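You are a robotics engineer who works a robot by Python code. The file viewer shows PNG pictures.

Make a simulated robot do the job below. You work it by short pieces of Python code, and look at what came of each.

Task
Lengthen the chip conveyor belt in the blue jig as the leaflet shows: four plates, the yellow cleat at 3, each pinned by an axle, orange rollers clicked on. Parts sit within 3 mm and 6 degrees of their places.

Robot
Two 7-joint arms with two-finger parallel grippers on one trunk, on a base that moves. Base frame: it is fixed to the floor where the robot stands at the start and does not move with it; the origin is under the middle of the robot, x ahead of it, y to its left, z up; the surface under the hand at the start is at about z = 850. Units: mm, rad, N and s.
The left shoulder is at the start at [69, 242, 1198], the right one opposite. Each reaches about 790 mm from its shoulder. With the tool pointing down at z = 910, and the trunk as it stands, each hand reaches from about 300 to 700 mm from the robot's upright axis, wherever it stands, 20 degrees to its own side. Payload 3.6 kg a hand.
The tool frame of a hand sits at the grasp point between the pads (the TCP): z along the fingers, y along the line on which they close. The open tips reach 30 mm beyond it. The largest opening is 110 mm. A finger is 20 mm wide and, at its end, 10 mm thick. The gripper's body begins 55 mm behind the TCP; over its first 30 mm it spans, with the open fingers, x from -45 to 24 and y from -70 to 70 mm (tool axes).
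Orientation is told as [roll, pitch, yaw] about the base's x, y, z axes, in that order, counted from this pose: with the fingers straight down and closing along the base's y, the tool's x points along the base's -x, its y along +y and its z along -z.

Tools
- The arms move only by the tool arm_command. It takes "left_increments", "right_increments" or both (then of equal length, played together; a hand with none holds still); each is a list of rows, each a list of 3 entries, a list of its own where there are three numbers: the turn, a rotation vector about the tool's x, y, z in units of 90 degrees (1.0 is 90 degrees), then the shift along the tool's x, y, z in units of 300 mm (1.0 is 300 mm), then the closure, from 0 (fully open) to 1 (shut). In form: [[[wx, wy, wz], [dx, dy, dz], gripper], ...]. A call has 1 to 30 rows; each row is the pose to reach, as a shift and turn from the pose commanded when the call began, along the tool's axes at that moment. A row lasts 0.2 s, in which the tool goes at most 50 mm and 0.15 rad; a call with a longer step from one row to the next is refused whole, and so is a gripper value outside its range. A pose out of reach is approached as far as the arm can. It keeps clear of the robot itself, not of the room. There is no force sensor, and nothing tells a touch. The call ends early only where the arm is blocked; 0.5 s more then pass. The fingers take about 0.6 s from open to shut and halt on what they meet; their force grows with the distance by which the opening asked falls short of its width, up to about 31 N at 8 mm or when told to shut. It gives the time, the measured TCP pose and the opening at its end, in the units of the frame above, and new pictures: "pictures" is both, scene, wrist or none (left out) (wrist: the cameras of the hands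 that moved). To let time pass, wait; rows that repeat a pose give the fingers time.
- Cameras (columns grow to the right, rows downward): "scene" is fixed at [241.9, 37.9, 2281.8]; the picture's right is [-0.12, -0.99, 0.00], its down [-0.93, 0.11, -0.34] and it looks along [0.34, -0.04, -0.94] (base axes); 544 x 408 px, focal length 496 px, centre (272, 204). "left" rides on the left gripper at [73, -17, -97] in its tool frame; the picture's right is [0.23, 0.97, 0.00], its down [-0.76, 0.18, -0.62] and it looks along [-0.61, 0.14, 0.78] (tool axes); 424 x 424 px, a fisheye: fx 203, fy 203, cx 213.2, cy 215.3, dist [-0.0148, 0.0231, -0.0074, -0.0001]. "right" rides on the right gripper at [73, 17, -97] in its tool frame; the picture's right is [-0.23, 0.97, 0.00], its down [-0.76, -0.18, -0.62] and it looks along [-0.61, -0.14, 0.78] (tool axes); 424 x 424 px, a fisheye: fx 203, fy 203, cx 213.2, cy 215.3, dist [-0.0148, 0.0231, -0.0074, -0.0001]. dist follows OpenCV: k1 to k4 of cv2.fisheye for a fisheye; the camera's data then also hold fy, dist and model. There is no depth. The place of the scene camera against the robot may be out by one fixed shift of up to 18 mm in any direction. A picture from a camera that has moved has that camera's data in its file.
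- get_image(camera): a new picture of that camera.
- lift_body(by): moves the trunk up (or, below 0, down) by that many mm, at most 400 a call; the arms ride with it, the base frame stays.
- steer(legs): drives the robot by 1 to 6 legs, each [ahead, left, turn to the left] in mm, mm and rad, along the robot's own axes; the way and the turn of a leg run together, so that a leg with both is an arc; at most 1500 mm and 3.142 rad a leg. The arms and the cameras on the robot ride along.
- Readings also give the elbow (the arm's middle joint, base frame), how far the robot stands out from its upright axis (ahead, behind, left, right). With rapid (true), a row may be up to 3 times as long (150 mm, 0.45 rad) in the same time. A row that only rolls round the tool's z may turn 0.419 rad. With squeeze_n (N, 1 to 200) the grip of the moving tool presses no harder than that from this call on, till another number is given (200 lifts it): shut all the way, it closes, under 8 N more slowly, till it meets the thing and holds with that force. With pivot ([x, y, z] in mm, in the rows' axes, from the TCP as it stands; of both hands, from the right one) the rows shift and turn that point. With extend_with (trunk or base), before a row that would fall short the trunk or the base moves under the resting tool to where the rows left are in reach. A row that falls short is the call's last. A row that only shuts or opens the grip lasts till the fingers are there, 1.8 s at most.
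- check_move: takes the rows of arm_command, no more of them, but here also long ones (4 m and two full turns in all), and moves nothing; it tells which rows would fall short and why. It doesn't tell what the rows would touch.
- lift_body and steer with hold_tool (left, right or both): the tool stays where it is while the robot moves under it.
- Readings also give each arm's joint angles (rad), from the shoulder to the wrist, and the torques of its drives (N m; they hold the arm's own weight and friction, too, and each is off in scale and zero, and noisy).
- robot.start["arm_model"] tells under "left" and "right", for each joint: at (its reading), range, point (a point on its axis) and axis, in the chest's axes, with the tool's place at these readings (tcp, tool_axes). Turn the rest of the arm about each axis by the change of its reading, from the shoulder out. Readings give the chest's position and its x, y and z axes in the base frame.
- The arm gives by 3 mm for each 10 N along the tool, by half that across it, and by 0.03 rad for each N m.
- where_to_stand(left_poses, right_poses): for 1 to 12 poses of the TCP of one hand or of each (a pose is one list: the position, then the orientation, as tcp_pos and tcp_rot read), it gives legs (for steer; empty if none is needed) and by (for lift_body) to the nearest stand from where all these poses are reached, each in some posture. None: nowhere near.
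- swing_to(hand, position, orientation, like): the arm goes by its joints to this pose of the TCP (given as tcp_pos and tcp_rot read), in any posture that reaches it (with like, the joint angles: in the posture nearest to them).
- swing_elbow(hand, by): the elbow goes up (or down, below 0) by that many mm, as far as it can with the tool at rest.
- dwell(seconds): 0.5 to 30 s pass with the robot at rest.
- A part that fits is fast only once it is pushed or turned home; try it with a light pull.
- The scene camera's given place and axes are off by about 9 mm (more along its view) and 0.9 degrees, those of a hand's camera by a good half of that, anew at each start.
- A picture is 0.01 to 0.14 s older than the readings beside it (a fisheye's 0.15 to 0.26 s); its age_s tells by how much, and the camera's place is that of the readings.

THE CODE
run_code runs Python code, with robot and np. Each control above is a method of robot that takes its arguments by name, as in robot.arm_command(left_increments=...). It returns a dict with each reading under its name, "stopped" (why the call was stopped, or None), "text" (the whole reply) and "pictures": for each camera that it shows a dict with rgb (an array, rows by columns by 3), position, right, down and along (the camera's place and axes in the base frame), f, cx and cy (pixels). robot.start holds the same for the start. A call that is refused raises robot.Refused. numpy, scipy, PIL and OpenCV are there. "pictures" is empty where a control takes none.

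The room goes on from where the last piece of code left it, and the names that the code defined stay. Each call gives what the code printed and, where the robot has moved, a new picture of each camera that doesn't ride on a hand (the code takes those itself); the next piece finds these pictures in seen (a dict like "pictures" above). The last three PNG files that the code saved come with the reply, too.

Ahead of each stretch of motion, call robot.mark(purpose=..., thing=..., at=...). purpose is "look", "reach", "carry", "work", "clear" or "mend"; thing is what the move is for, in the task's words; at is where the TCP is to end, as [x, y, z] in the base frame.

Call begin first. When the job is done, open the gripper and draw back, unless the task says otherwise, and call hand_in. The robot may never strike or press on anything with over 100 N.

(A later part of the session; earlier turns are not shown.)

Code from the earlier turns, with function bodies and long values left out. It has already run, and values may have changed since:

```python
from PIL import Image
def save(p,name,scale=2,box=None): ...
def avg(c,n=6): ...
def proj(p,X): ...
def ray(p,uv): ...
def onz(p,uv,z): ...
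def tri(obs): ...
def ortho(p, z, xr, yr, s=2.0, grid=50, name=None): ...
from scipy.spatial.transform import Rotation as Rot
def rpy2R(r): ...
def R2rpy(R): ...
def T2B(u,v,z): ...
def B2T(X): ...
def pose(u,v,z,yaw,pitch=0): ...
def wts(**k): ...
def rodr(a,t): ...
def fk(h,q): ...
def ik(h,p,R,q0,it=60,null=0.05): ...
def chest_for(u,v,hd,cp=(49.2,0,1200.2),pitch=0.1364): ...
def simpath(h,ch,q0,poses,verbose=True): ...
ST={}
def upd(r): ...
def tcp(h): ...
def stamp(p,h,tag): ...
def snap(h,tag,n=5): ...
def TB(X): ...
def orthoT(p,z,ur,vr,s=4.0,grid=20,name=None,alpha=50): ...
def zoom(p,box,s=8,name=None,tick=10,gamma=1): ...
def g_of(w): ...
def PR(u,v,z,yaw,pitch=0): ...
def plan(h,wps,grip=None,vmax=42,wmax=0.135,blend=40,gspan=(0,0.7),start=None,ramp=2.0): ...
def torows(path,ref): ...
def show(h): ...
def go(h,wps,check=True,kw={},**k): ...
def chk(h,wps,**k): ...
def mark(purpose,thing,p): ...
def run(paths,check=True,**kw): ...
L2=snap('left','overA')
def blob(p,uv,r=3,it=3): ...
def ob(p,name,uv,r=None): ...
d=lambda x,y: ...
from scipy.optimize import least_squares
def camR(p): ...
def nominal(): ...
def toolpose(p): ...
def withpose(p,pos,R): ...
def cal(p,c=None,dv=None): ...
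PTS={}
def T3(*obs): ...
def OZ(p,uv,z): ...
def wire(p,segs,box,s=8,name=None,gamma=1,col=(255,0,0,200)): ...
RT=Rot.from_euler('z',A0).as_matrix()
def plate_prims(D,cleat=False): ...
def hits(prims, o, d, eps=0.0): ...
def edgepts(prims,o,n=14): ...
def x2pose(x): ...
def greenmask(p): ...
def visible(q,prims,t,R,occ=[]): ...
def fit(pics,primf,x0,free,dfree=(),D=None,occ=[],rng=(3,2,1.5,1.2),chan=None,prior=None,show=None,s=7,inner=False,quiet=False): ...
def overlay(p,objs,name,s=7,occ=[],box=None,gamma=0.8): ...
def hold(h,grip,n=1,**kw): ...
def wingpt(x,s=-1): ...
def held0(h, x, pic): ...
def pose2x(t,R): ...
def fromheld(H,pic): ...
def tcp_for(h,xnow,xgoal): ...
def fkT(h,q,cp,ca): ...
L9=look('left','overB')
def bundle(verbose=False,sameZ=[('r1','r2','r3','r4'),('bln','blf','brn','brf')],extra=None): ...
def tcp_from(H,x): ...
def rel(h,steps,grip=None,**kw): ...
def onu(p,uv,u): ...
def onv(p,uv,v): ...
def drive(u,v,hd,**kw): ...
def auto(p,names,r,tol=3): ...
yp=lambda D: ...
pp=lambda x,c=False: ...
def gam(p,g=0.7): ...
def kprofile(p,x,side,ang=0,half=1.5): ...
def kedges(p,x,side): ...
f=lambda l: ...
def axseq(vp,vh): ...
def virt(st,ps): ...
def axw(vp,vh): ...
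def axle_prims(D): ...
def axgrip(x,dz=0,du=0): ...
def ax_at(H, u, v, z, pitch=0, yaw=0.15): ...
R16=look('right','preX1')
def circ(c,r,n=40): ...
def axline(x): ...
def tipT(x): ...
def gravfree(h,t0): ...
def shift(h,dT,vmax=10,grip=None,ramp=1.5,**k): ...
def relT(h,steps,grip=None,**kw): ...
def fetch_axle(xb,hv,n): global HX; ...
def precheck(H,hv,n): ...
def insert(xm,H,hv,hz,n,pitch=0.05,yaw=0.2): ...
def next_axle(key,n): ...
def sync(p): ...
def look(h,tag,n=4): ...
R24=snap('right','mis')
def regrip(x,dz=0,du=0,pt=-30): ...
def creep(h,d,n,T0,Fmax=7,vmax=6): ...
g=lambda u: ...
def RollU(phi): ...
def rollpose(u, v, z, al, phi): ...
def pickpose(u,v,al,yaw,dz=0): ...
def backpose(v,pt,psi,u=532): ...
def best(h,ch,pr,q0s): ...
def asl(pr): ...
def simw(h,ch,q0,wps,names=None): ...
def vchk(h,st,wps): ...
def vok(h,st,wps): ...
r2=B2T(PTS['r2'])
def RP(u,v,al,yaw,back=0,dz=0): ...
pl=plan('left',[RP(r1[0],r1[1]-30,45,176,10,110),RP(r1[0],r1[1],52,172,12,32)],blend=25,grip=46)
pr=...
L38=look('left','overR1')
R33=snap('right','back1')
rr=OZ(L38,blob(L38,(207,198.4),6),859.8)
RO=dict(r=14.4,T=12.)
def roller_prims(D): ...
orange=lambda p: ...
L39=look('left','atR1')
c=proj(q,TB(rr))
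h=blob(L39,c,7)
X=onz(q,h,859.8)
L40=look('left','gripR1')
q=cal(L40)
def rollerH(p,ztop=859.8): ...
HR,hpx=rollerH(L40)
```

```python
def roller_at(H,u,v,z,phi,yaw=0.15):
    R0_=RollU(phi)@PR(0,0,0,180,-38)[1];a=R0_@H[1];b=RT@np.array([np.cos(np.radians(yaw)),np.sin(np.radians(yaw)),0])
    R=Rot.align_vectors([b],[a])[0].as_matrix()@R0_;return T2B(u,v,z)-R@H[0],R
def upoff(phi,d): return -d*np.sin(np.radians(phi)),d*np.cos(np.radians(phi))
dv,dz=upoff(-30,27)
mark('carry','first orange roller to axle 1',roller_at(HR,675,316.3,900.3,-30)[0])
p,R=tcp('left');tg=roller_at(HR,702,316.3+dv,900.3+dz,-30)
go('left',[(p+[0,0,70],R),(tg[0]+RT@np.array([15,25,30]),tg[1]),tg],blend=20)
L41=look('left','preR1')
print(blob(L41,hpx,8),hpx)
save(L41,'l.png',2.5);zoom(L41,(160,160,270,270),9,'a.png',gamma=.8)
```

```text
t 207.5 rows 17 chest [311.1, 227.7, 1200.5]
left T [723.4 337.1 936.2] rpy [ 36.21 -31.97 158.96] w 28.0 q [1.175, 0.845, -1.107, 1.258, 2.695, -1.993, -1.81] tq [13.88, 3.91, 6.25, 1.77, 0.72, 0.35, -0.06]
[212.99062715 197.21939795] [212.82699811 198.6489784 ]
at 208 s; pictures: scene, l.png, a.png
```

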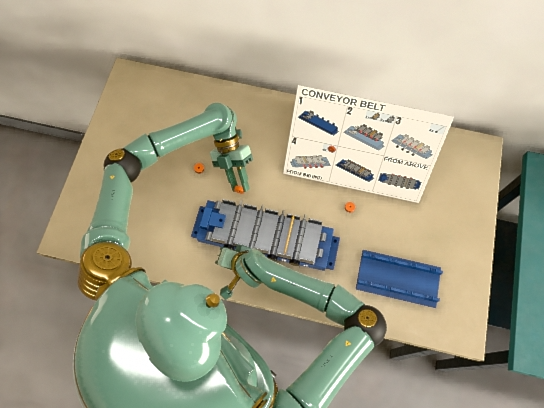

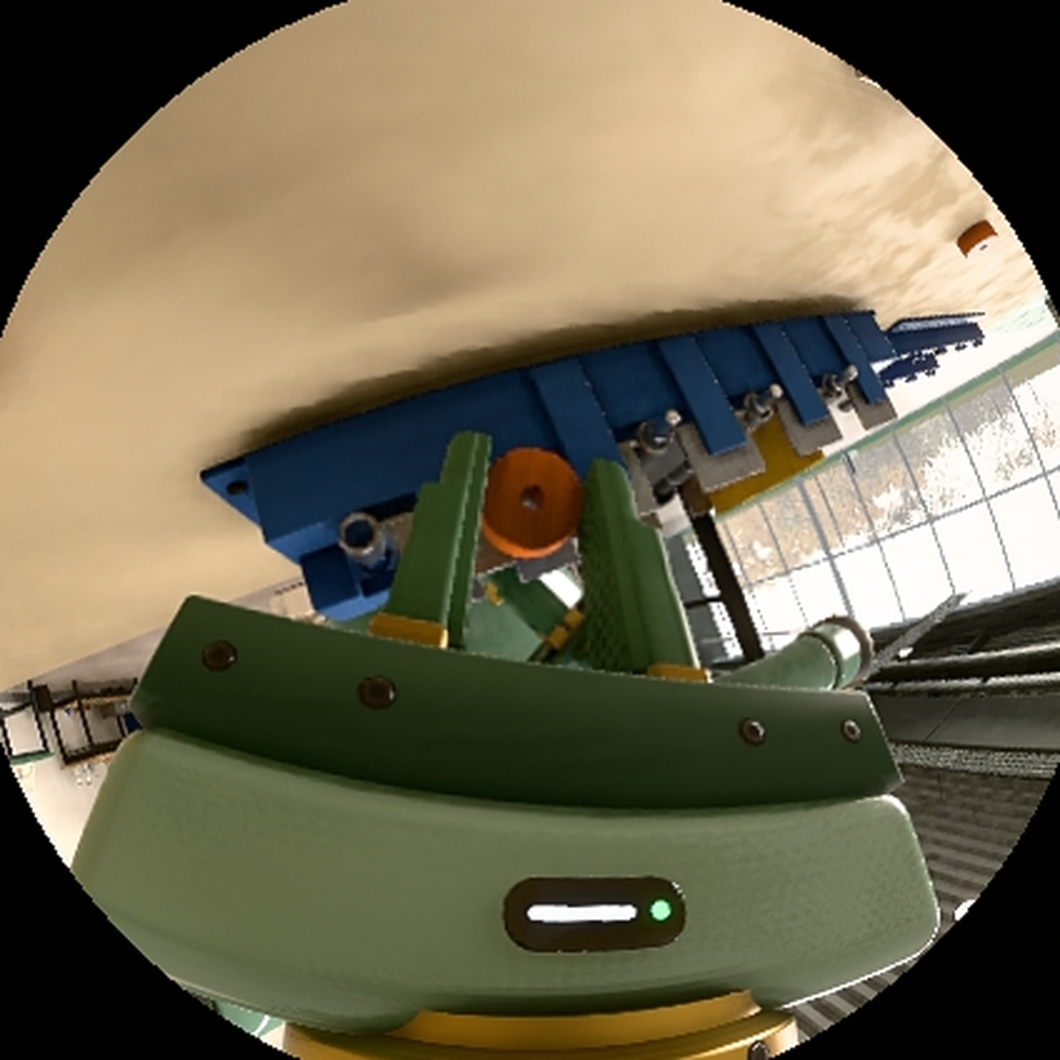

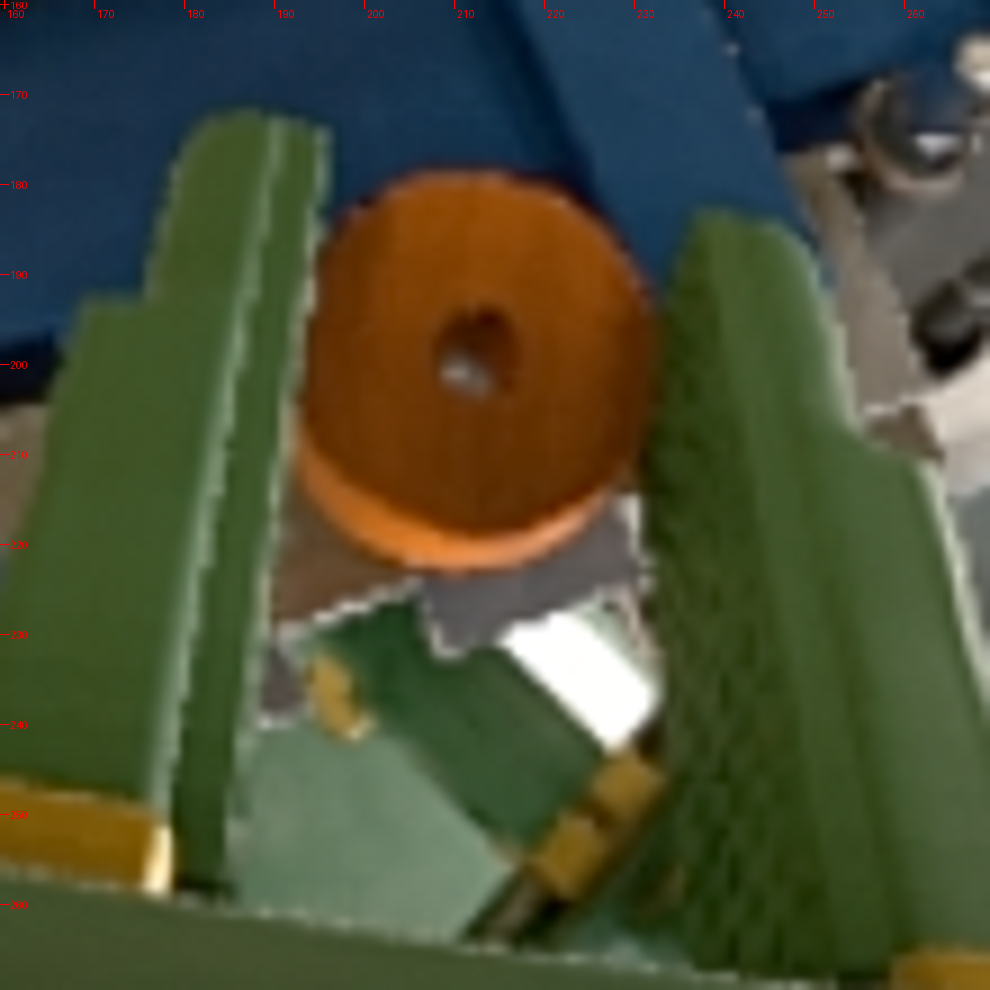

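```python
HV=[379.9,316.6,253.3,190.1,127.0]
segs=[circ([663,v,900.3],r) for v in HV for r in (7.85,)]+[circ([681,v,900.3],2.9) for v in HV[1:]]+[circ([662.3,HV[0],900.3],5.4)]
a=wire(L41,segs,(250,155,285,190),20,gamma=.7);b=wire(L41,segs,(128,196,163,231),20,gamma=.7)
c=zoom(L41,(250,155,285,190),20,gamma=.7);d_=wire(L41,segs,(290,135,350,195),11,gamma=.7)
im=Image.new('RGB',(1400,1400));im.paste(a,(0,0));im.paste(b,(700,0));im.paste(c,(0,700));im.paste(d_,(700,700));im.save('a.png')
print(proj(cal(L41),TB([681,316.6,900.3])))
```

```text
[211.01000943 179.63376306]
at 208 s; pictures: a.png
```

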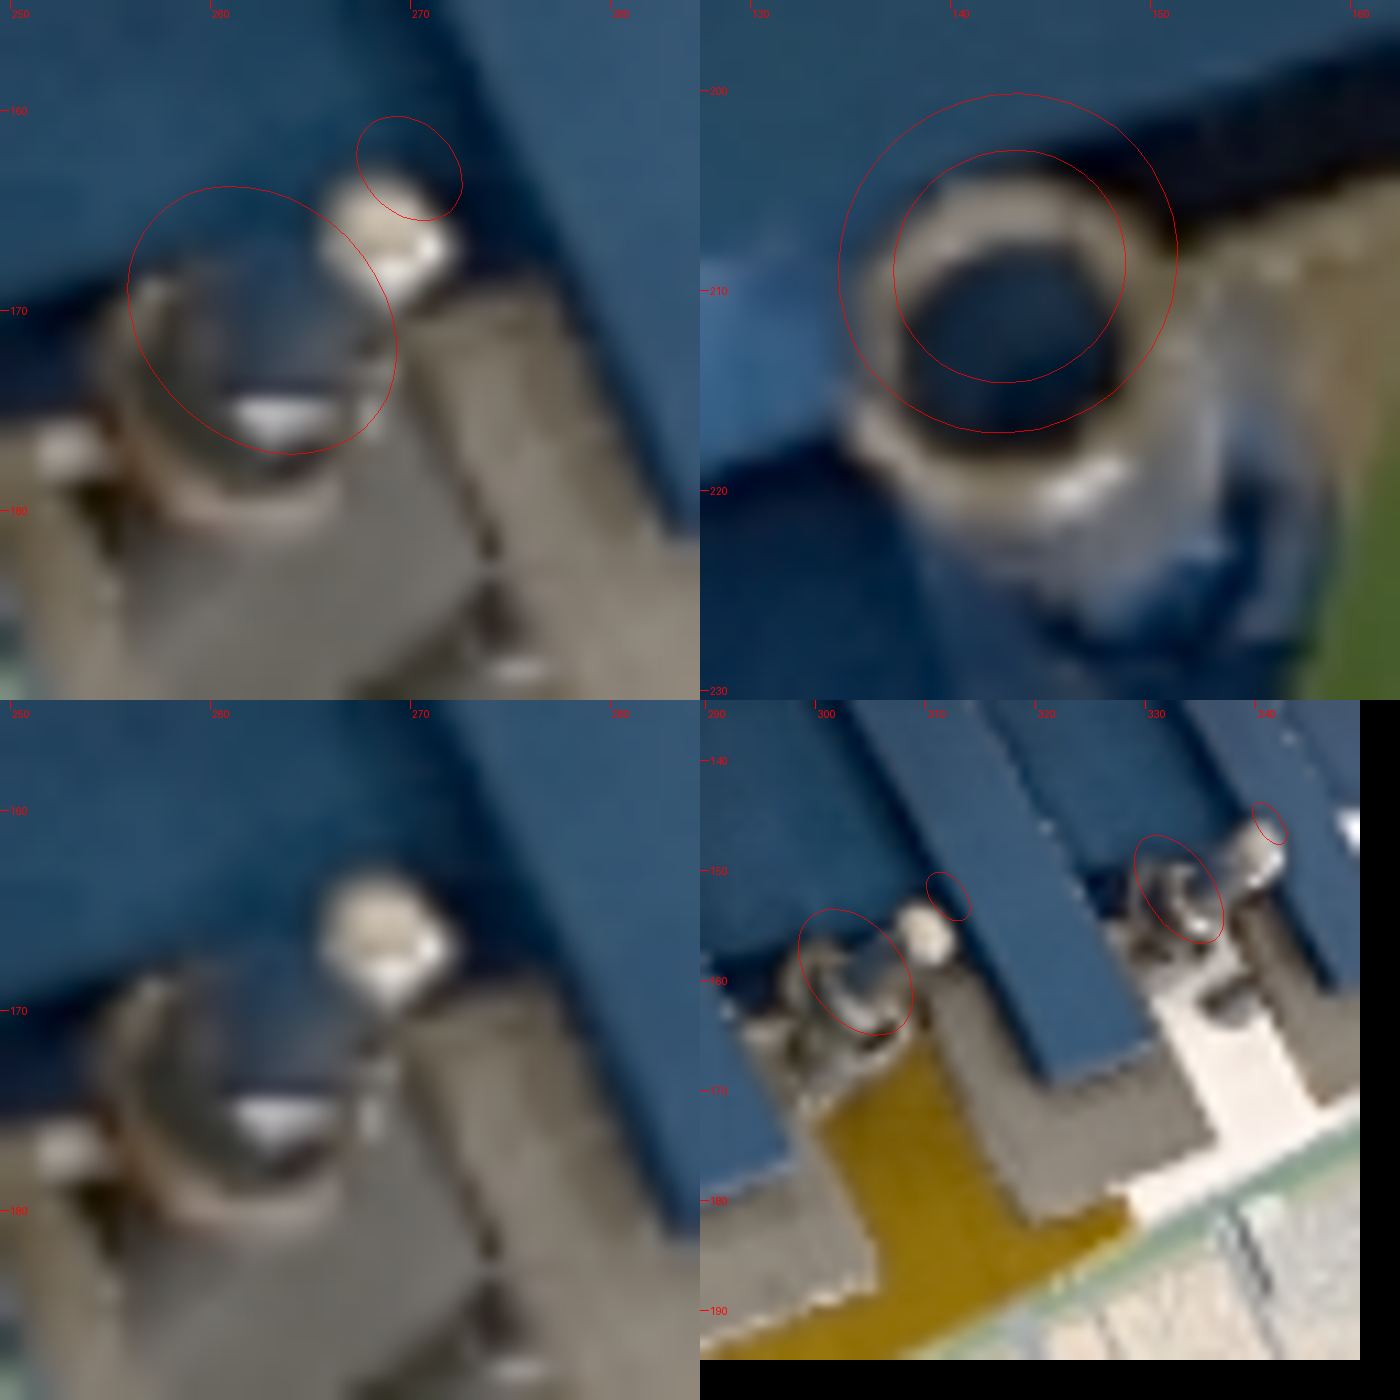

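```python
def locate(p,feats,rot=0.25,verbose=True):
    # finds the shift (T frame) and small turn of the jig as seen from this view
    q=cal(p);X=np.array([f[0] for f in feats],float);uv=np.array([f[1] for f in feats]);c0=np.array([675,250,900.])
    def tr(z,X): return (np.array(X,float)-c0)@Rot.from_rotvec(np.radians(z[3:6])).as_matrix().T+c0+z[:3]
    def f(z):
        Y=X.copy();Y[Y[:,0]==681,0]+=z[6]
        return np.r_[((proj(q,TB(tr(z,Y)))-uv)/0.35).ravel(),z[3:6]/rot,z[:3]/4,z[6]/1.5]
    s=least_squares(f,np.zeros(7));sd=np.sqrt(np.diag(np.linalg.inv(s.jac.T@s.jac)))
    if verbose: print('shift',np.round(s.x,2),'sd',np.round(sd,2),'res',np.round(s.fun[:2*len(X)]*.35,1))
    return lambda Y:tr(s.x,Y),s.x
b=blob(L41,(94.8,195),5);print(b,proj(cal(L41),PTS['blf']))
fe=[([662.3,379.9,900.3],(142.9,212.9)),([663,253.3,900.3],(261.2,174.2)),([681,253.3,900.1],(268.7,166.3)),([681,190.1,900.1],(310.1,155.8)),([681,127,900.1],(340.4,148.3)),(B2T(PTS['blf']),b)]
tr,z=locate(L41,fe);print(tr([681+z[6],316.6,900.1]))
tr,z=locate(L41,fe[:-1]);print(tr([681+z[6],316.6,900.1]))
q=cal(L41);print(B2T(q['tp']+q['tR']@HR[0]),B2T(q['tR']@HR[1]))
print(B2T(L41['tp']),B2T(L41['_tool'][0]),B2T(np.array(ST['chest position'])+np.array(ST['chest axes']).T@fk('left',ST['left_joint angles'])[0]))
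```

```text
[ 94.39763821 194.19832936] [ 93.73272181 192.43976999]
shift [-3.9   1.22  2.27 -0.19 -0.21  0.01  0.5 ] sd [0.59 0.25 0.19 0.1  0.24 0.17 0.66] res [-0.  -0.8  0.  -0.2 -0.2  0.2  0.6 -0.2 -0.3  0.3 -0.1  0.9]
[677.60025907 317.82054733 902.1782768 ]
shift [-3.67  1.43  2.47  0.01  0.02  0.02  0.46] sd [0.69 0.29 0.21 0.12 0.25 0.2  0.67] res [-0.  -0.1  0.  -0.  -0.2  0.3  0.6 -0.3 -0.4  0.1]
[677.77504575 318.02830125 902.57925464]
[700.64129534 329.17525844 922.59780382] [0.99995576 0.00521407 0.00782844]
[723.52953833 337.26615182 936.1       ] [723.17861444 337.83503765 936.56308053] [722.95953666 336.87188552 936.46032169]
at 208 s; pictures: none, as the robot has not moved
```

```python
TR0=np.array(ST['right_joint torques'])
pR,RR=tcp('right');cn=B2T(pR+RR@np.array([-9.6,0,30]));print(cn)
mark('work','brace the head of axle 1',pR+RT@np.array([532-cn[0],0,0]))
pL,RL=tcp('left');dv,dz=upoff(-30,8.5)
run({'right':plan('right',[(pR+RT@np.array([537-cn[0],316.5-cn[1],900.5-cn[2]]),RR)],vmax=6),'left':plan('left',[(pL+RT@np.array([0,dv,dz]),RL)],vmax=4)})
pR,RR=tcp('right');print(B2T(pR+RR@np.array([-9.6,0,30])),gravfree('right',TR0))
L42=look('left','preR1b')
c=proj(cal(L42),TB([677.7,317.8,902.5]));print(c)
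zoom(L42,(180,150,290,215),12,'a.png',gamma=.7)
```

```text
[514.14022145 314.39562858 900.6623734 ]
t 210.2 rows 6 chest [310.1, 227.5, 1199.1]
right T [515.7 305.3 923.8] rpy [ 28.25 -10.37  -5.54] w 0.0 q [1.553, 0.087, -1.789, 1.89, -2.182, 1.038, -1.997] tq [23.22, 1.58, 12.48, -6.7, -2.76, -2.24, -0.05]
left T [724.9 341.2 943.8] rpy [ 36.04 -31.74 158.96] w 28.0 q [1.185, 0.855, -1.107, 1.26, 2.712, -2.012, -1.799] tq [14.24, 4.72, 6.26, 2.01, 0.73, 0.39, 0.01]
[531.22336145 318.04330502 899.53233285] [21.3  2.3  1.3]
[210.66084653 175.95863289]
at 211 s; pictures: scene, a.png
```

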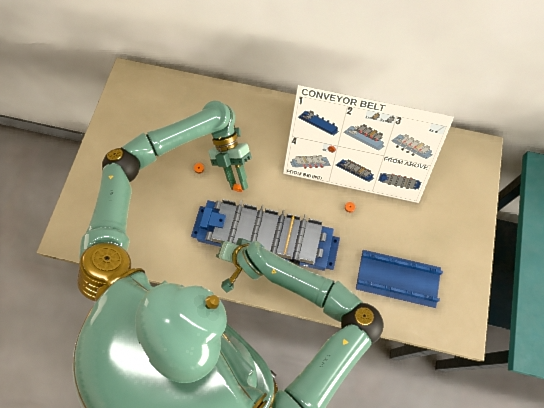

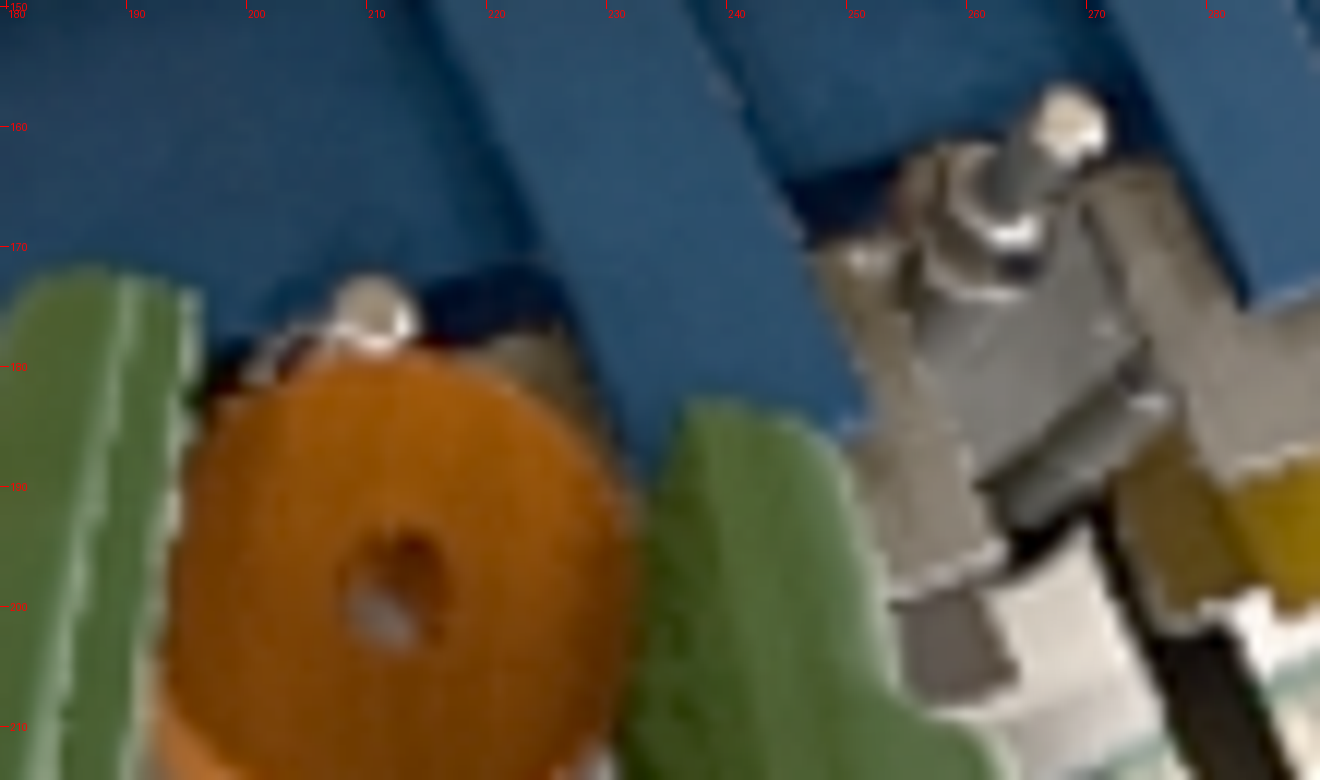

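```python
def bright(p,uv,r):
    q=dict(p);q['rgb']=255-np.minimum(p['rgb'],175);return blob(q,uv,r)
def tips(p,tr,idx,r=(5,5,4,3)):
    out=[]
    for i in idx:
        X=[681,HV[i],900.1];c=proj(cal(p),TB(tr(X)));b=bright(p,c,r[min(abs(i-idx[0]),3)]);out.append((X,b));print('tip',i,np.round(c,1),np.round(b,1))
    return out
HV=[380.3,316.4,253.3,190.1,127.0]
fe=tips(L42,tr,[1,2,3,4])
c=proj(cal(L42),TB(tr([662.3,380.0,900.3])));b=blob(L42,c,7);print(c,b);fe.append(([662.3,380.3,900.3],b))
tr2,z=locate(L42,fe);ut=tr2([681+z[6],316.4,900.1])[0]
tip=onu(L42,(210.8,175.7),ut);print(tip)
def rollerpos(p,H):
    q=cal(p);return B2T(q['tp']+q['tR']@H[0])
rp=rollerpos(L42,HR);print(rp)
d=np.array([tip[0]+5.8+4,tip[1],tip[2]])-rp;print(d)
pL,RL=tcp('left')
go('left',[(pL+RT@(d*[0.4,1,1]),RL),(pL+RT@d,RL)],vmax=12,blend=3)
L43=look('left','alR1')
fe=tips(L43,tr2,[2,3,4])
c=proj(cal(L43),TB(tr2([662.3,380.3,900.3])));b=blob(L43,c,7);print(c,b);fe.append(([662.3,380.3,900.3],b))
tr3,z3=locate(L43,fe)
print('tip',tr3([681+z3[6],316.4,900.1])+tip-tr2([681+z[6],316.4,900.1]),'roller',rollerpos(L43,HR))
zoom(L43,(120,150,330,260),6,'a.png',gamma=.7)
```

```text
tip 1 [210.6 176.2] [210.9 177.2]
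tip 2 [267.6 160.5] [268.8 160.3]
tip 3 [309.1 150.6] [309.6 150.7]
tip 4 [338.2 144.3] [339.5 143.8]
[144.50284916 204.72625518] [145.40687979 205.38080365]
shift [-2.97  0.92  3.05  0.14 -0.    0.37 -0.13] sd [1.12 0.26 0.23 0.12 0.25 0.18 1.07] res [ 0.5 -0.5 -0.4  0.4  0.4 -0.3 -0.4  0.3 -0.3  0.1]
[677.47357465 317.50769124 902.21930246]
[701.8991284  332.91760956 929.86827186]
[-14.62555375 -15.40991832 -27.6489694 ]
t 212.2 rows 6 chest [310.1, 227.6, 1199.2]
left T [709.2 325.5 915.2] rpy [ 36.44 -31.97 158.84] w 28.0 q [1.121, 0.82, -1.093, 1.274, 2.634, -1.932, -1.836] tq [13.56, 3.9, 5.8, 1.35, 0.9, 0.2, 0.04]
tip 2 [275.7 184.6] [275.4 183.2]
tip 3 [320.8 169.4] [319.6 168.9]
tip 4 [350.8 159.6] [350.6 159.3]
[135.87477518 238.56650391] [136.44589141 237.63144185]
shift [-4.31  0.33  2.04  0.15  0.06  0.16  0.68] sd [1.22 0.3  0.18 0.11 0.25 0.19 1.32] res [ 0.   0.5  0.6 -0.1 -0.6 -0.1 -0.2 -0.3]
tip [677.17168342 316.8996017  901.21181553] roller [686.74522436 317.45733365 900.86698316]
at 213 s; pictures: scene, a.png
```

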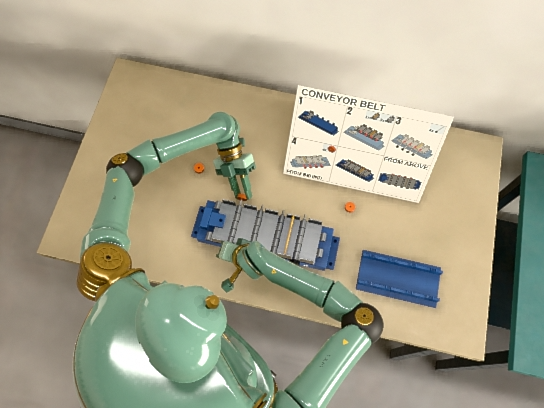

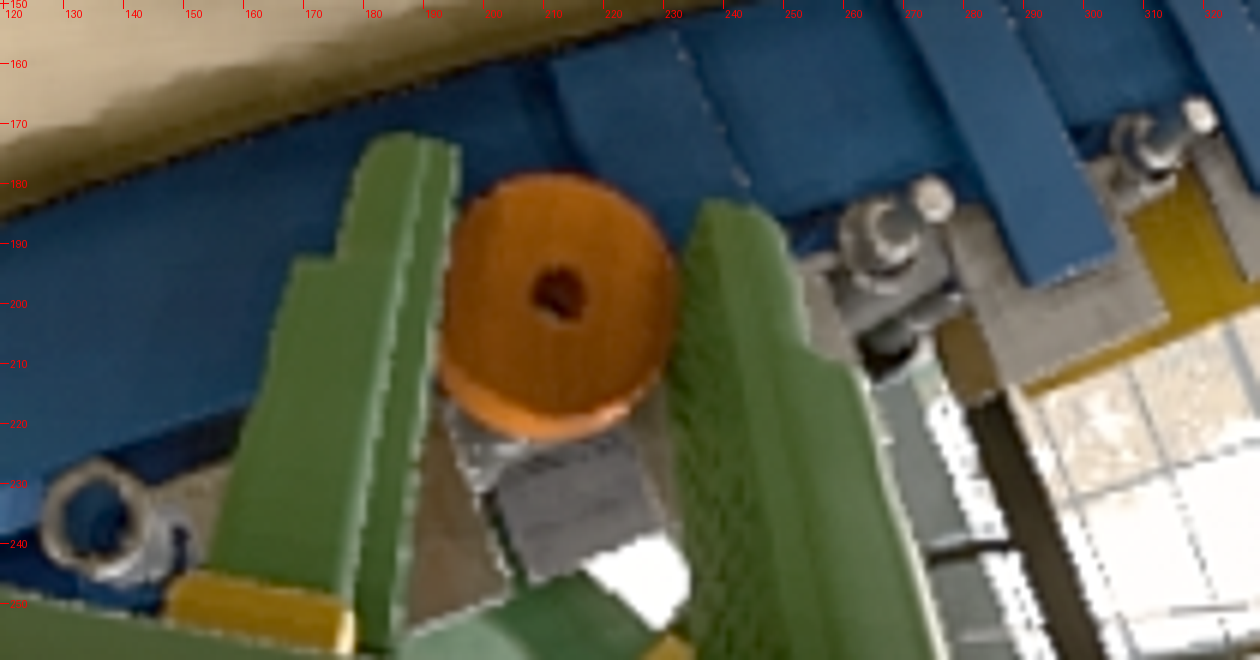

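```python
TL0=np.array(ST['left_joint torques']);TR1=np.array(ST['right_joint torques'])
mark('work','first orange roller, clicked onto axle 1',tcp('left')[0]+RT@np.array([-16,0,0]))
relT('left',[(-2,-0.5,0.3),(-4.5,-0.5,0.3),(-7,-0.5,0.3),(-9,-0.5,0.3)])
def status(h,H,tr,T0,idx,tag,ref=None):
    p=look(h,tag);fe=tips(p,tr,idx)
    t,z=locate(p,fe,verbose=False)
    print('F',gravfree(h,T0),'roller',np.round(rollerpos(p,H),2),'shift',np.round(z,2),'grip',ST[h+'_grip_width']);return p
L44=status('left',HR,tr3,TL0,[2,3,4],'onR1');print(gravfree('right',TR0),B2T(tcp('right')[0]))
a=zoom(L43,(170,160,290,240),6,gamma=.7);b=zoom(L44,(170,160,290,240),6,gamma=.7);im=Image.new('RGB',(1440,480));im.paste(a,(0,0));im.paste(b,(720,0));im.save('a.png')
```

```text
left T [703.3 324.9 915.8] rpy [ 36.38 -32.03 158.9 ] w 28.0 q [1.134, 0.848, -1.131, 1.33, 2.635, -1.883, -1.84] tq [13.57, 3.82, 6.33, 1.68, 0.87, 0.29, -0.06]
tip 2 [278.4 180.5] [279.6 179.6]
tip 3 [323.5 165.9] [324.2 165.8]
tip 4 [353.2 156.5] [355.  155.7]
F [-0.6 -1.2 -0.6] roller [679.94 317.4  901.45] shift [-1.53  0.89  2.24  0.02 -0.    0.12 -0.21] grip 28.0
[20.6  1.   2.1] [515.64903974 305.47010953 923.7       ]
at 214 s; pictures: scene, a.png
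```

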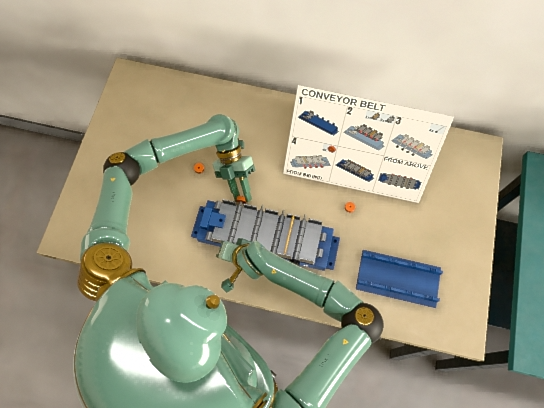

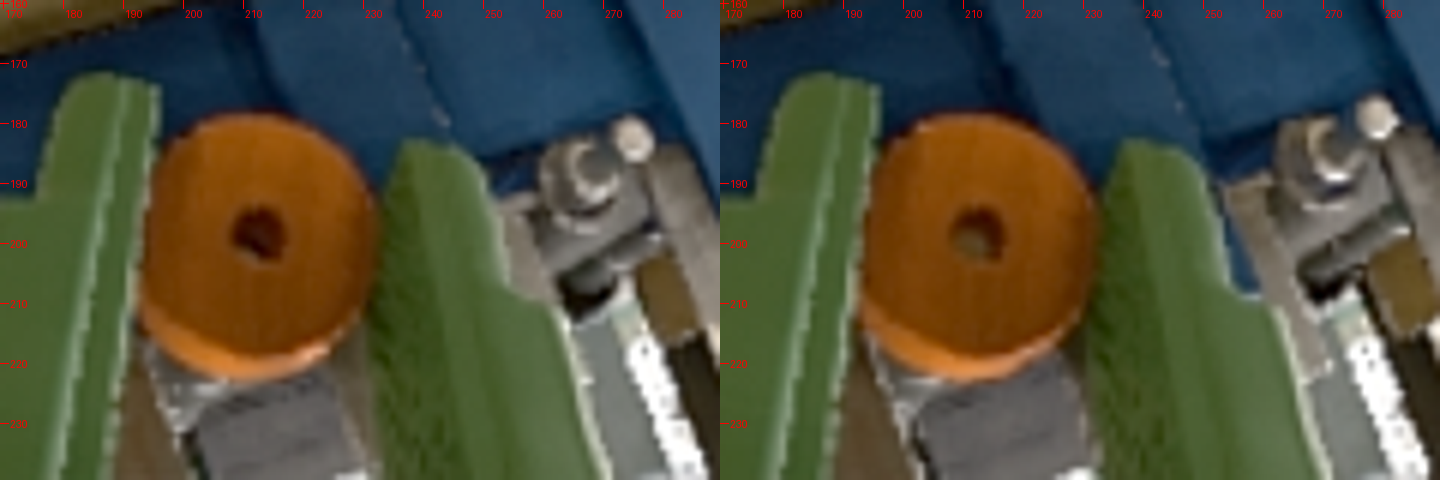

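```python
relT('left',[(-2.5,0,0),(-5,0,0),(-7,0,0)])
L45=status('left',HR,tr3,TL0,[2,3,4],'onR1b') if False else look('left','onR1b')
print(gravfree('left',TL0),rollerpos(L45,HR),gravfree('right',TR0),B2T(tcp('right')[0]))
b=zoom(L45,(170,160,300,240),9,'a.png',gamma=.7)
```

```text
left T [696.3 325.7 916. ] rpy [ 36.44 -32.09 158.78] w 28.0 q [1.122, 0.86, -1.126, 1.368, 2.625, -1.862, -1.833] tq [13.26, 4.61, 6.16, 2.43, 0.9, 0.54, 0.03]
[ 0.3 -0.4  0.1] [673.24051283 317.70888032 901.59627099] [20.7  1.2  1.8] [515.64903974 305.47010953 923.7       ]
at 216 s; pictures: scene, a.png
```

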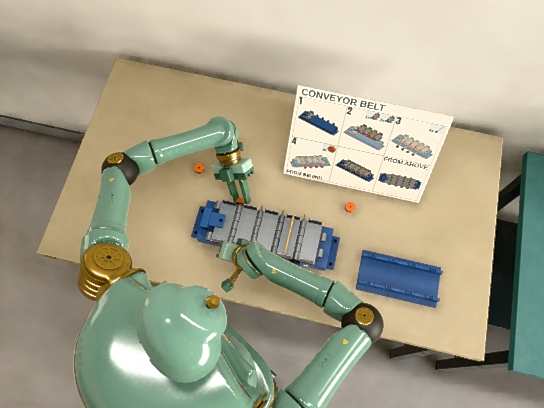

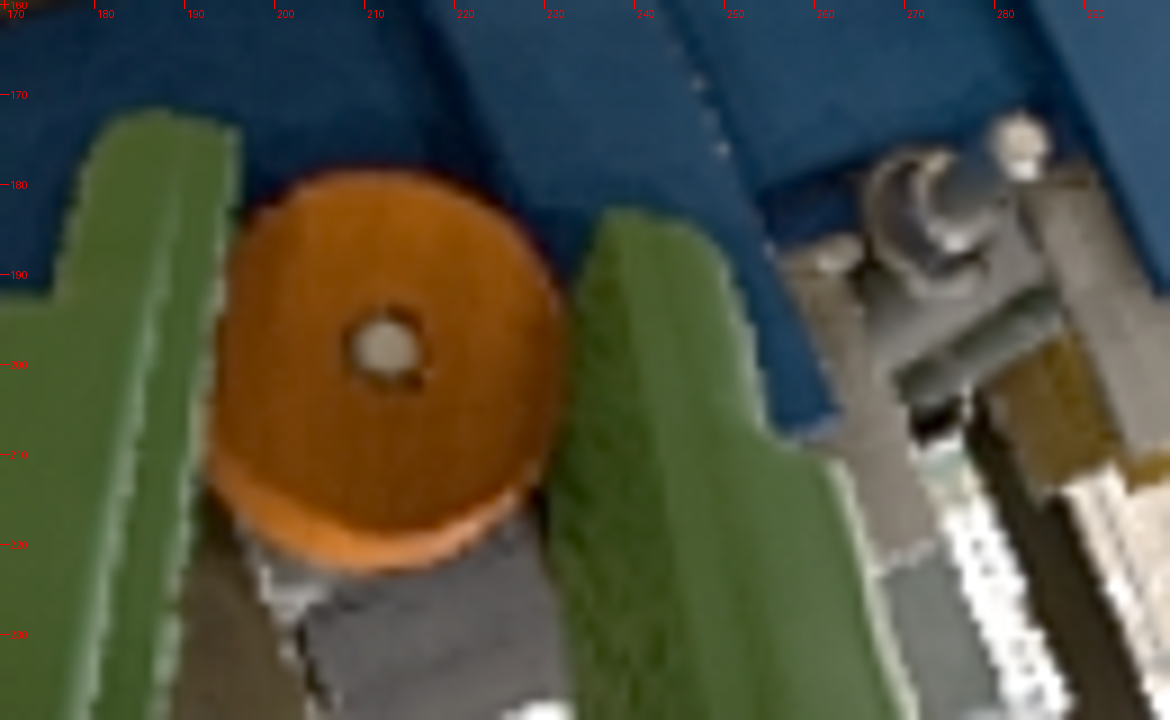

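```python
def step(h,H,T0,steps,tag,other,To):
    relT(h,steps);p=look(h,tag)
    print('F',gravfree(h,T0),'roller',np.round(rollerpos(p,H),2),'| other F',gravfree(other,To),np.round(B2T(tcp(other)[0]),1));return p
L46=step('left',HR,TL0,[(-2.5,0,0),(-5,0,0)],'onR1c','right',TR0)
L47=step('left',HR,TL0,[(-2.5,0,0),(-5,0,0)],'onR1d','right',TR0)
im=Image.new('RGB',(1500,480))
for i,p in enumerate((L45,L46,L47)): im.paste(zoom(p,(185,160,285,256),5,gamma=.7),(500*i,0))
im.save('a.png')
```

```text
left T [694.6 325.2 915.8] rpy [ 36.38 -31.91 159.01] w 28.0 q [1.117, 0.871, -1.122, 1.388, 2.618, -1.852, -1.829] tq [10.71, 1.62, 4.66, 4.08, 1.78, 0.0, -0.04]
F [-8.9  0.1 -0.4] roller [671.88 317.44 901.58] | other F [23.   1.6  0.6] [515.7 305.5 923.5]
left T [694.4 325.3 916.2] rpy [ 36.15 -31.46 159.47] w 28.0 q [1.114, 0.88, -1.119, 1.407, 2.606, -1.838, -1.826] tq [7.71, 0.26, 3.13, 7.47, 3.26, -0.52, 0.14]
F [-22.1   1.9   1.3] roller [671.45 317.71 902.53] | other F [26.   1.6  1.3] [514.7 305.8 924.6]
at 218 s; pictures: scene, a.png
```

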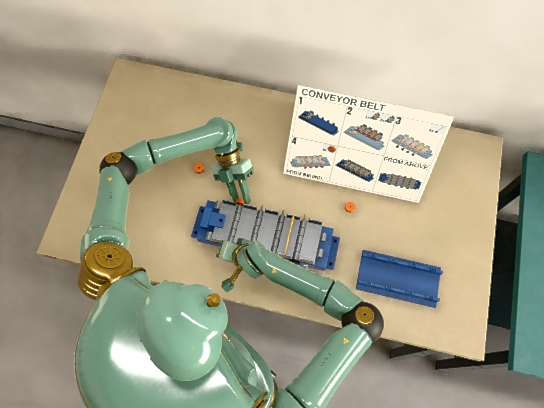

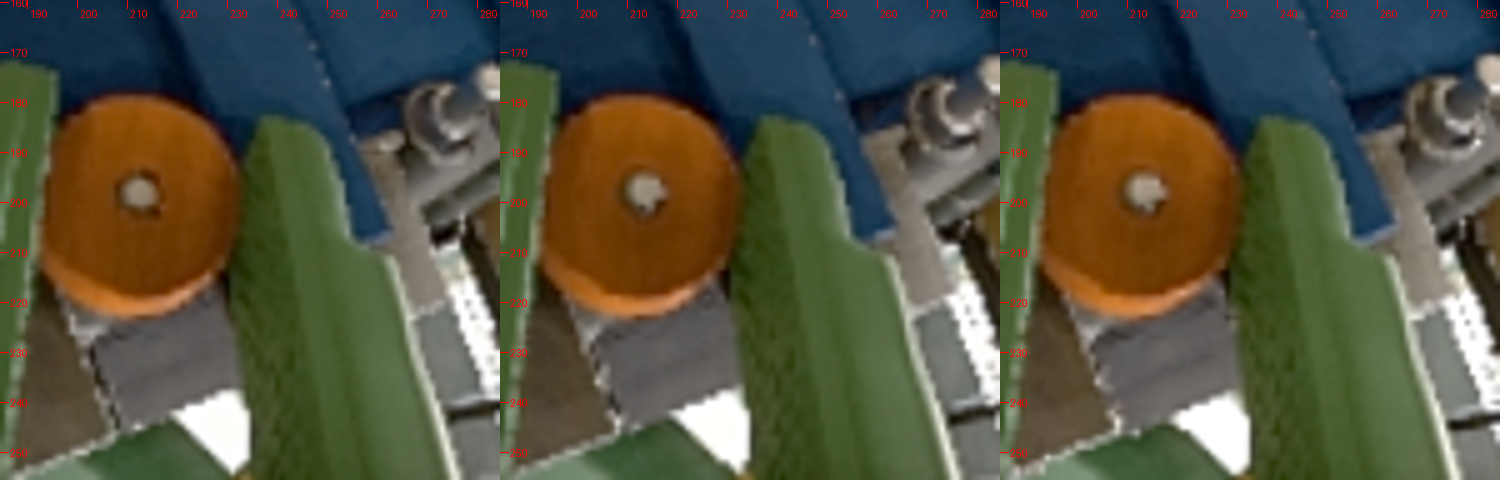

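```python
L48=step('left',HR,TL0,[(4,0,0),(8,0,0),(11,0,0),(12.5,0,0)],'pullR1','right',TR0)
im=Image.new('RGB',(1500,480))
for i,p in enumerate((L45,L47,L48)): im.paste(zoom(p,(185,160,285,256),5,gamma=.7),(500*i,0))
im.save('a.png')
```

```text
left T [693.6 325.3 915.1] rpy [ 36.33 -32.03 158.84] w 28.0 q [1.117, 0.86, -1.122, 1.37, 2.621, -1.862, -1.831] tq [15.85, 5.43, 7.15, 0.5, 0.49, 0.8, -0.04]
F [ 8.5 -1.3 -0.2] roller [670.67 318.02 901.08] | other F [17.7  0.3  2.7] [513.9 306.8 924.5]
at 220 s; pictures: scene, a.png
```

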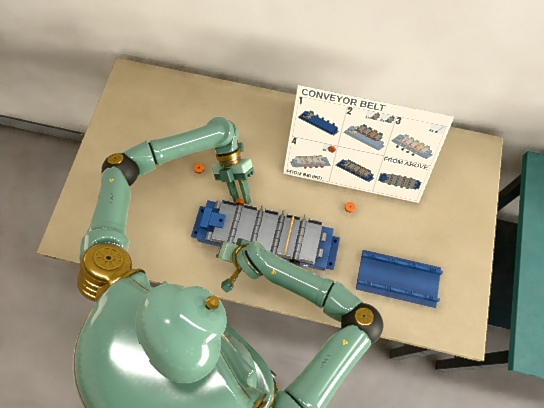

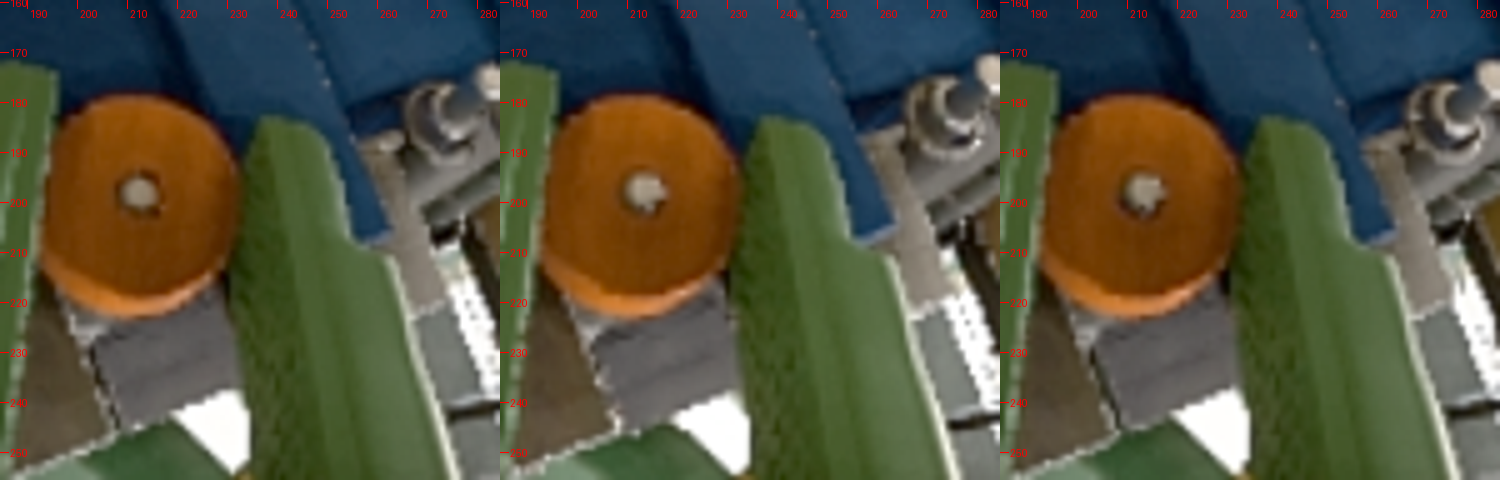

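```python
mark('clear','first orange roller',tcp('left')[0]+RT@np.array([35,15,25]))
relT('left',[(-3,0,0)]);hold('left',40)
mark('reach','second orange roller',pickpose(r2[0],r2[1],52,170)[0])
r2=B2T(PTS['r2'])
pL,RL=tcp('left');pR,RR=tcp('right')
pl=plan('left',[(pL+RT@np.array([38,14,24]),RL),RP(r2[0],r2[1]-10,40,172,10,95),RP(r2[0],r2[1],52,170,12,32)],blend=18,grip=46,gspan=(.3,.8))
pr=plan('right',[(pR+RT@np.array([-24,0,0]),RR),(pR+RT@np.array([-24,-63.3,0]),RR)],blend=8,vmax=20)
for a in pl: print(np.round(B2T(a[0])),end=' ')
run({'left':pl,'right':pr})
L49=look('left','overR2')
c=proj(cal(L49),PTS['r2']);h=blob(L49,c,6);rr=OZ(L49,h,859.8);print(c,h,rr)
zoom(L49,(150,130,424,330),4,'a.png')
```

```text
left T [693.7 325.4 915.1] rpy [ 36.44 -32.09 158.84] w 28.0 q [1.115, 0.864, -1.121, 1.377, 2.62, -1.859, -1.831] tq [13.55, 5.16, 6.65, 2.15, 0.92, 0.45, -0.02]
left T [693.7 325.7 915.6] rpy [ 36.21 -31.91 158.96] w 40.2 q [1.115, 0.866, -1.121, 1.381, 2.618, -1.857, -1.829] tq [13.97, 4.26, 5.92, 1.67, 0.84, 0.17, -0.03]
[702. 329. 921.] [727. 339. 937.] [733. 353. 944.] [735. 366. 948.] [737. 378. 952.] [738. 391. 956.] [740. 404. 959.] [742. 416. 963.] [743. 429. 967.] [745. 442. 971.] [747. 454. 975.] [748. 467. 979.] [746. 477. 955.] [743. 482. 924.] [742. 484. 914.] t 225.0 rows 15 chest [311.0, 227.9, 1198.1]
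left T [742.3 482.  913.7] rpy [ -0.29  51.8  169.84] w 46.3 q [0.73, 1.454, -1.213, 2.318, 0.442, -1.332, -1.068] tq [5.59, 9.09, 4.79, 2.3, -0.6, -0.26, -0.02]
right T [497.2 241.2 924.2] rpy [ 28.42 -11.4   -6.11] w 0.0 q [1.585, 0.302, -1.819, 2.047, -2.182, 0.995, -2.035] tq [17.87, -0.37, 8.28, 1.63, -0.07, -0.53, -0.04]
[206.43406748 199.60649648] [205.73465862 198.66575453] [769.06574112 479.92286845 859.8       ]
at 225 s; pictures: scene, a.png
```

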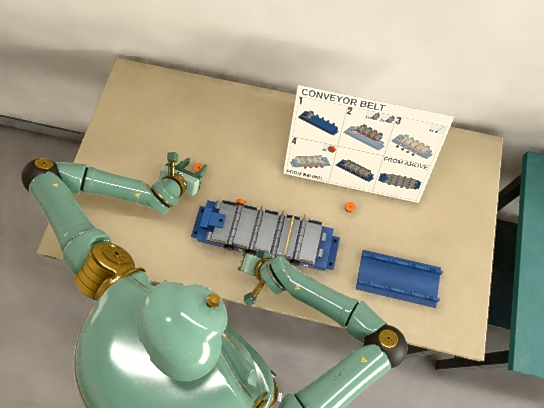

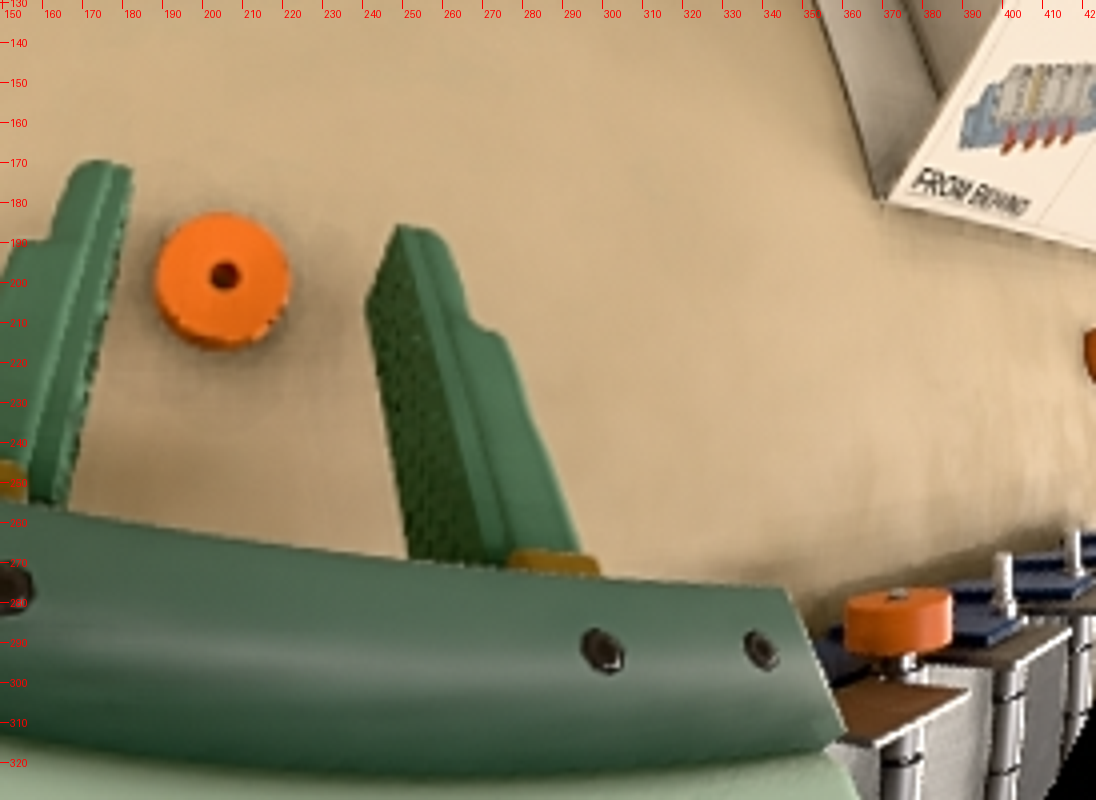

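```python
def down_to_roller(h,rr,yaw):
    go(h,[RP(rr[0]+1,rr[1],52,yaw,3,10),RP(rr[0]+1,rr[1],52,yaw,0,0.7)],vmax=14,blend=4)
    p=look(h,'atR');q=cal(p)
    c=proj(q,TB(rr));hh=blob(p,c,7);X=onz(q,hh,859.8);ct=q['tR'].T@(X-[0,0,5.8]-q['tp']);print(c,hh,B2T(X),ct)
    lc=B2T(q['tp']+q['tR']@[-9.6,0,30]);print('low corner',lc)
    e=q['tR']@(ct-[-7.3,0,26.5]);e=RT.T@e;e[2]=850.5-lc[2];print('corr',e)
    return p,e
p,e=down_to_roller('left',rr,170)
zoom(p,(150,150,280,260),5,'a.png')
```

```text
t 226.7 rows 5 chest [310.5, 226.2, 1197.6]
left T [752.8 481.4 876.7] rpy [  0.11  52.08 170.36] w 46.3 q [0.684, 1.379, -1.239, 2.194, 0.323, -1.262, -1.047] tq [5.22, 8.42, 4.47, 1.71, -0.29, -0.11, 0.04]
[213.08024707 198.19429992] [212.85898474 198.26728405] [769.00723875 480.08262821 859.8       ] [-7.62377215  0.41564505 26.88632523]
low corner [770.30169915 480.28241064 850.52758482]
corr [ 0.03354115 -0.42737633 -0.02758482]
at 227 s; pictures: scene, a.png
```

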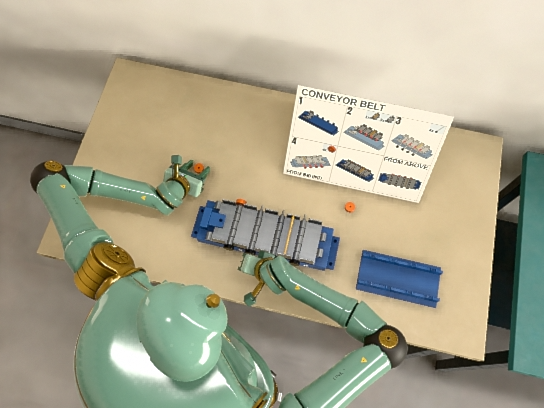

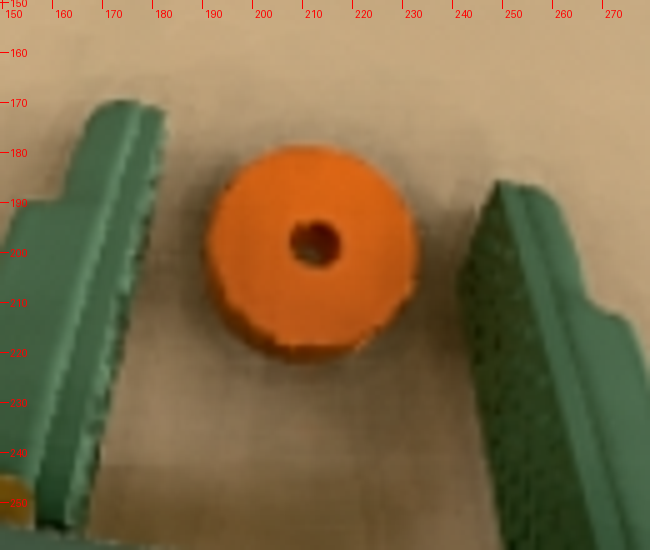

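```python
print(B2T(tcp('left')[0]), B2T(tcp('right')[0]))
```

```text
[752.79377916 483.29400463 876.53841025] [496.8924093  241.16895235 924.3       ]
at 227 s; pictures: none, as the robot has not moved
```

```python
mark('reach','orange roller 2',tcp('left')[0])
hold('left',0)
L=look('left','r2grip')
HR,hpx=rollerH(L)
zoom(L,(130,130,300,300),4,'r2g.png')
```

```text
left T [753.4 481.7 875.8] rpy [ -0.11  52.37 169.84] w 28.2 q [0.682, 1.379, -1.241, 2.196, 0.314, -1.26, -1.047] tq [4.7, 8.33, 3.74, 1.98, -0.06, 0.03, 0.03]
hole px [212.96412545 197.68800361] centre in tool [-7.24110186  0.40250018 27.01473617] axis [ 0.79134626 -0.00134299 -0.61136674]
at 229 s; pictures: scene, r2g.png
```

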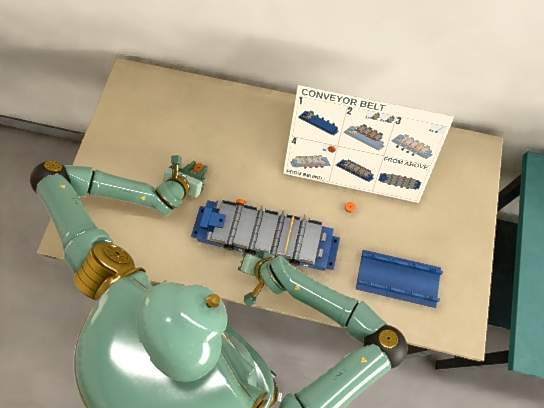

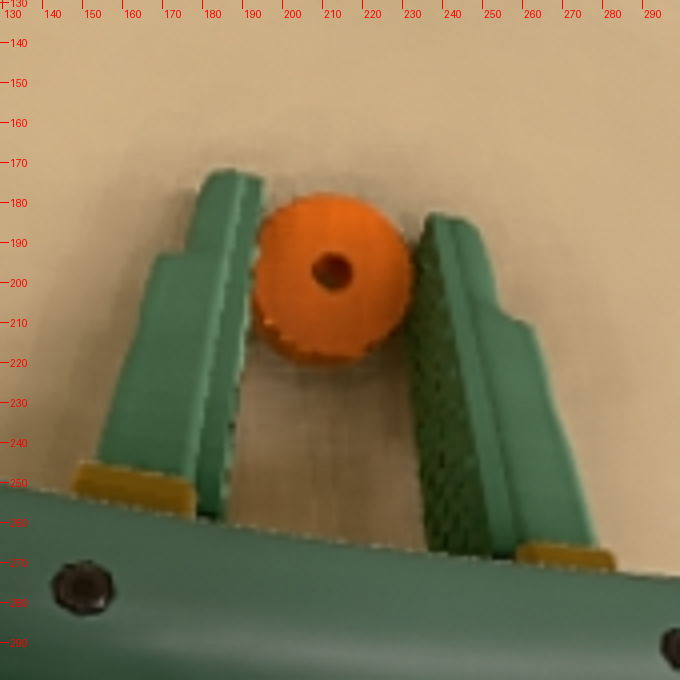

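```python
p,R=tcp('right');print('corner',B2T(p+R@np.array([-9.6,0,30])))
dv,dz=upoff(-30,35.5)
tg=roller_at(HR,702,HV[2]+dv,900.3+dz,-30)
pl,Rl=tcp('left')
wps=[(pl+np.array([0,0,70.]),Rl),(tg[0]+RT@np.array([15,25,30.]),tg[1]),tg]
pathL=plan('left',wps,vmax=40,blend=30)
pr=(T2B(537,HV[2],900.5)-R@np.array([-9.6,0,30]),R)
pathR=plan('right',[pr],vmax=6)
print(len(pathL),len(pathR))
for x in pathL: print(np.round(B2T(x[0])),np.round(B2T(x[0]+x[1]@HR[0])))
print(robot.check_move(left_increments=torows(pathL,tcp('left')))['text'])
```

```text
corner [512.86244898 253.77274273 900.13372922]
16 7
[753. 483. 886.] [770. 480. 864.]
[753. 483. 916.] [770. 480. 894.]
[752. 474. 947.] [767. 470. 924.]
[751. 459. 950.] [763. 454. 925.]
[750. 444. 953.] [758. 439. 926.]
[749. 429. 955.] [753. 423. 928.]
[748. 414. 958.] [748. 407. 931.]
[746. 399. 960.] [744. 392. 933.]
[745. 384. 963.] [739. 376. 937.]
[744. 369. 965.] [734. 361. 940.]
[743. 354. 967.] [730. 345. 945.]
[742. 339. 970.] [725. 330. 949.]
[741. 324. 972.] [721. 315. 954.]
[738. 306. 972.] [716. 297. 956.]
[728. 286. 953.] [706. 277. 938.]
[724. 280. 946.] [702. 271. 931.]
every row is in reach
at 229 s; pictures: scene
```

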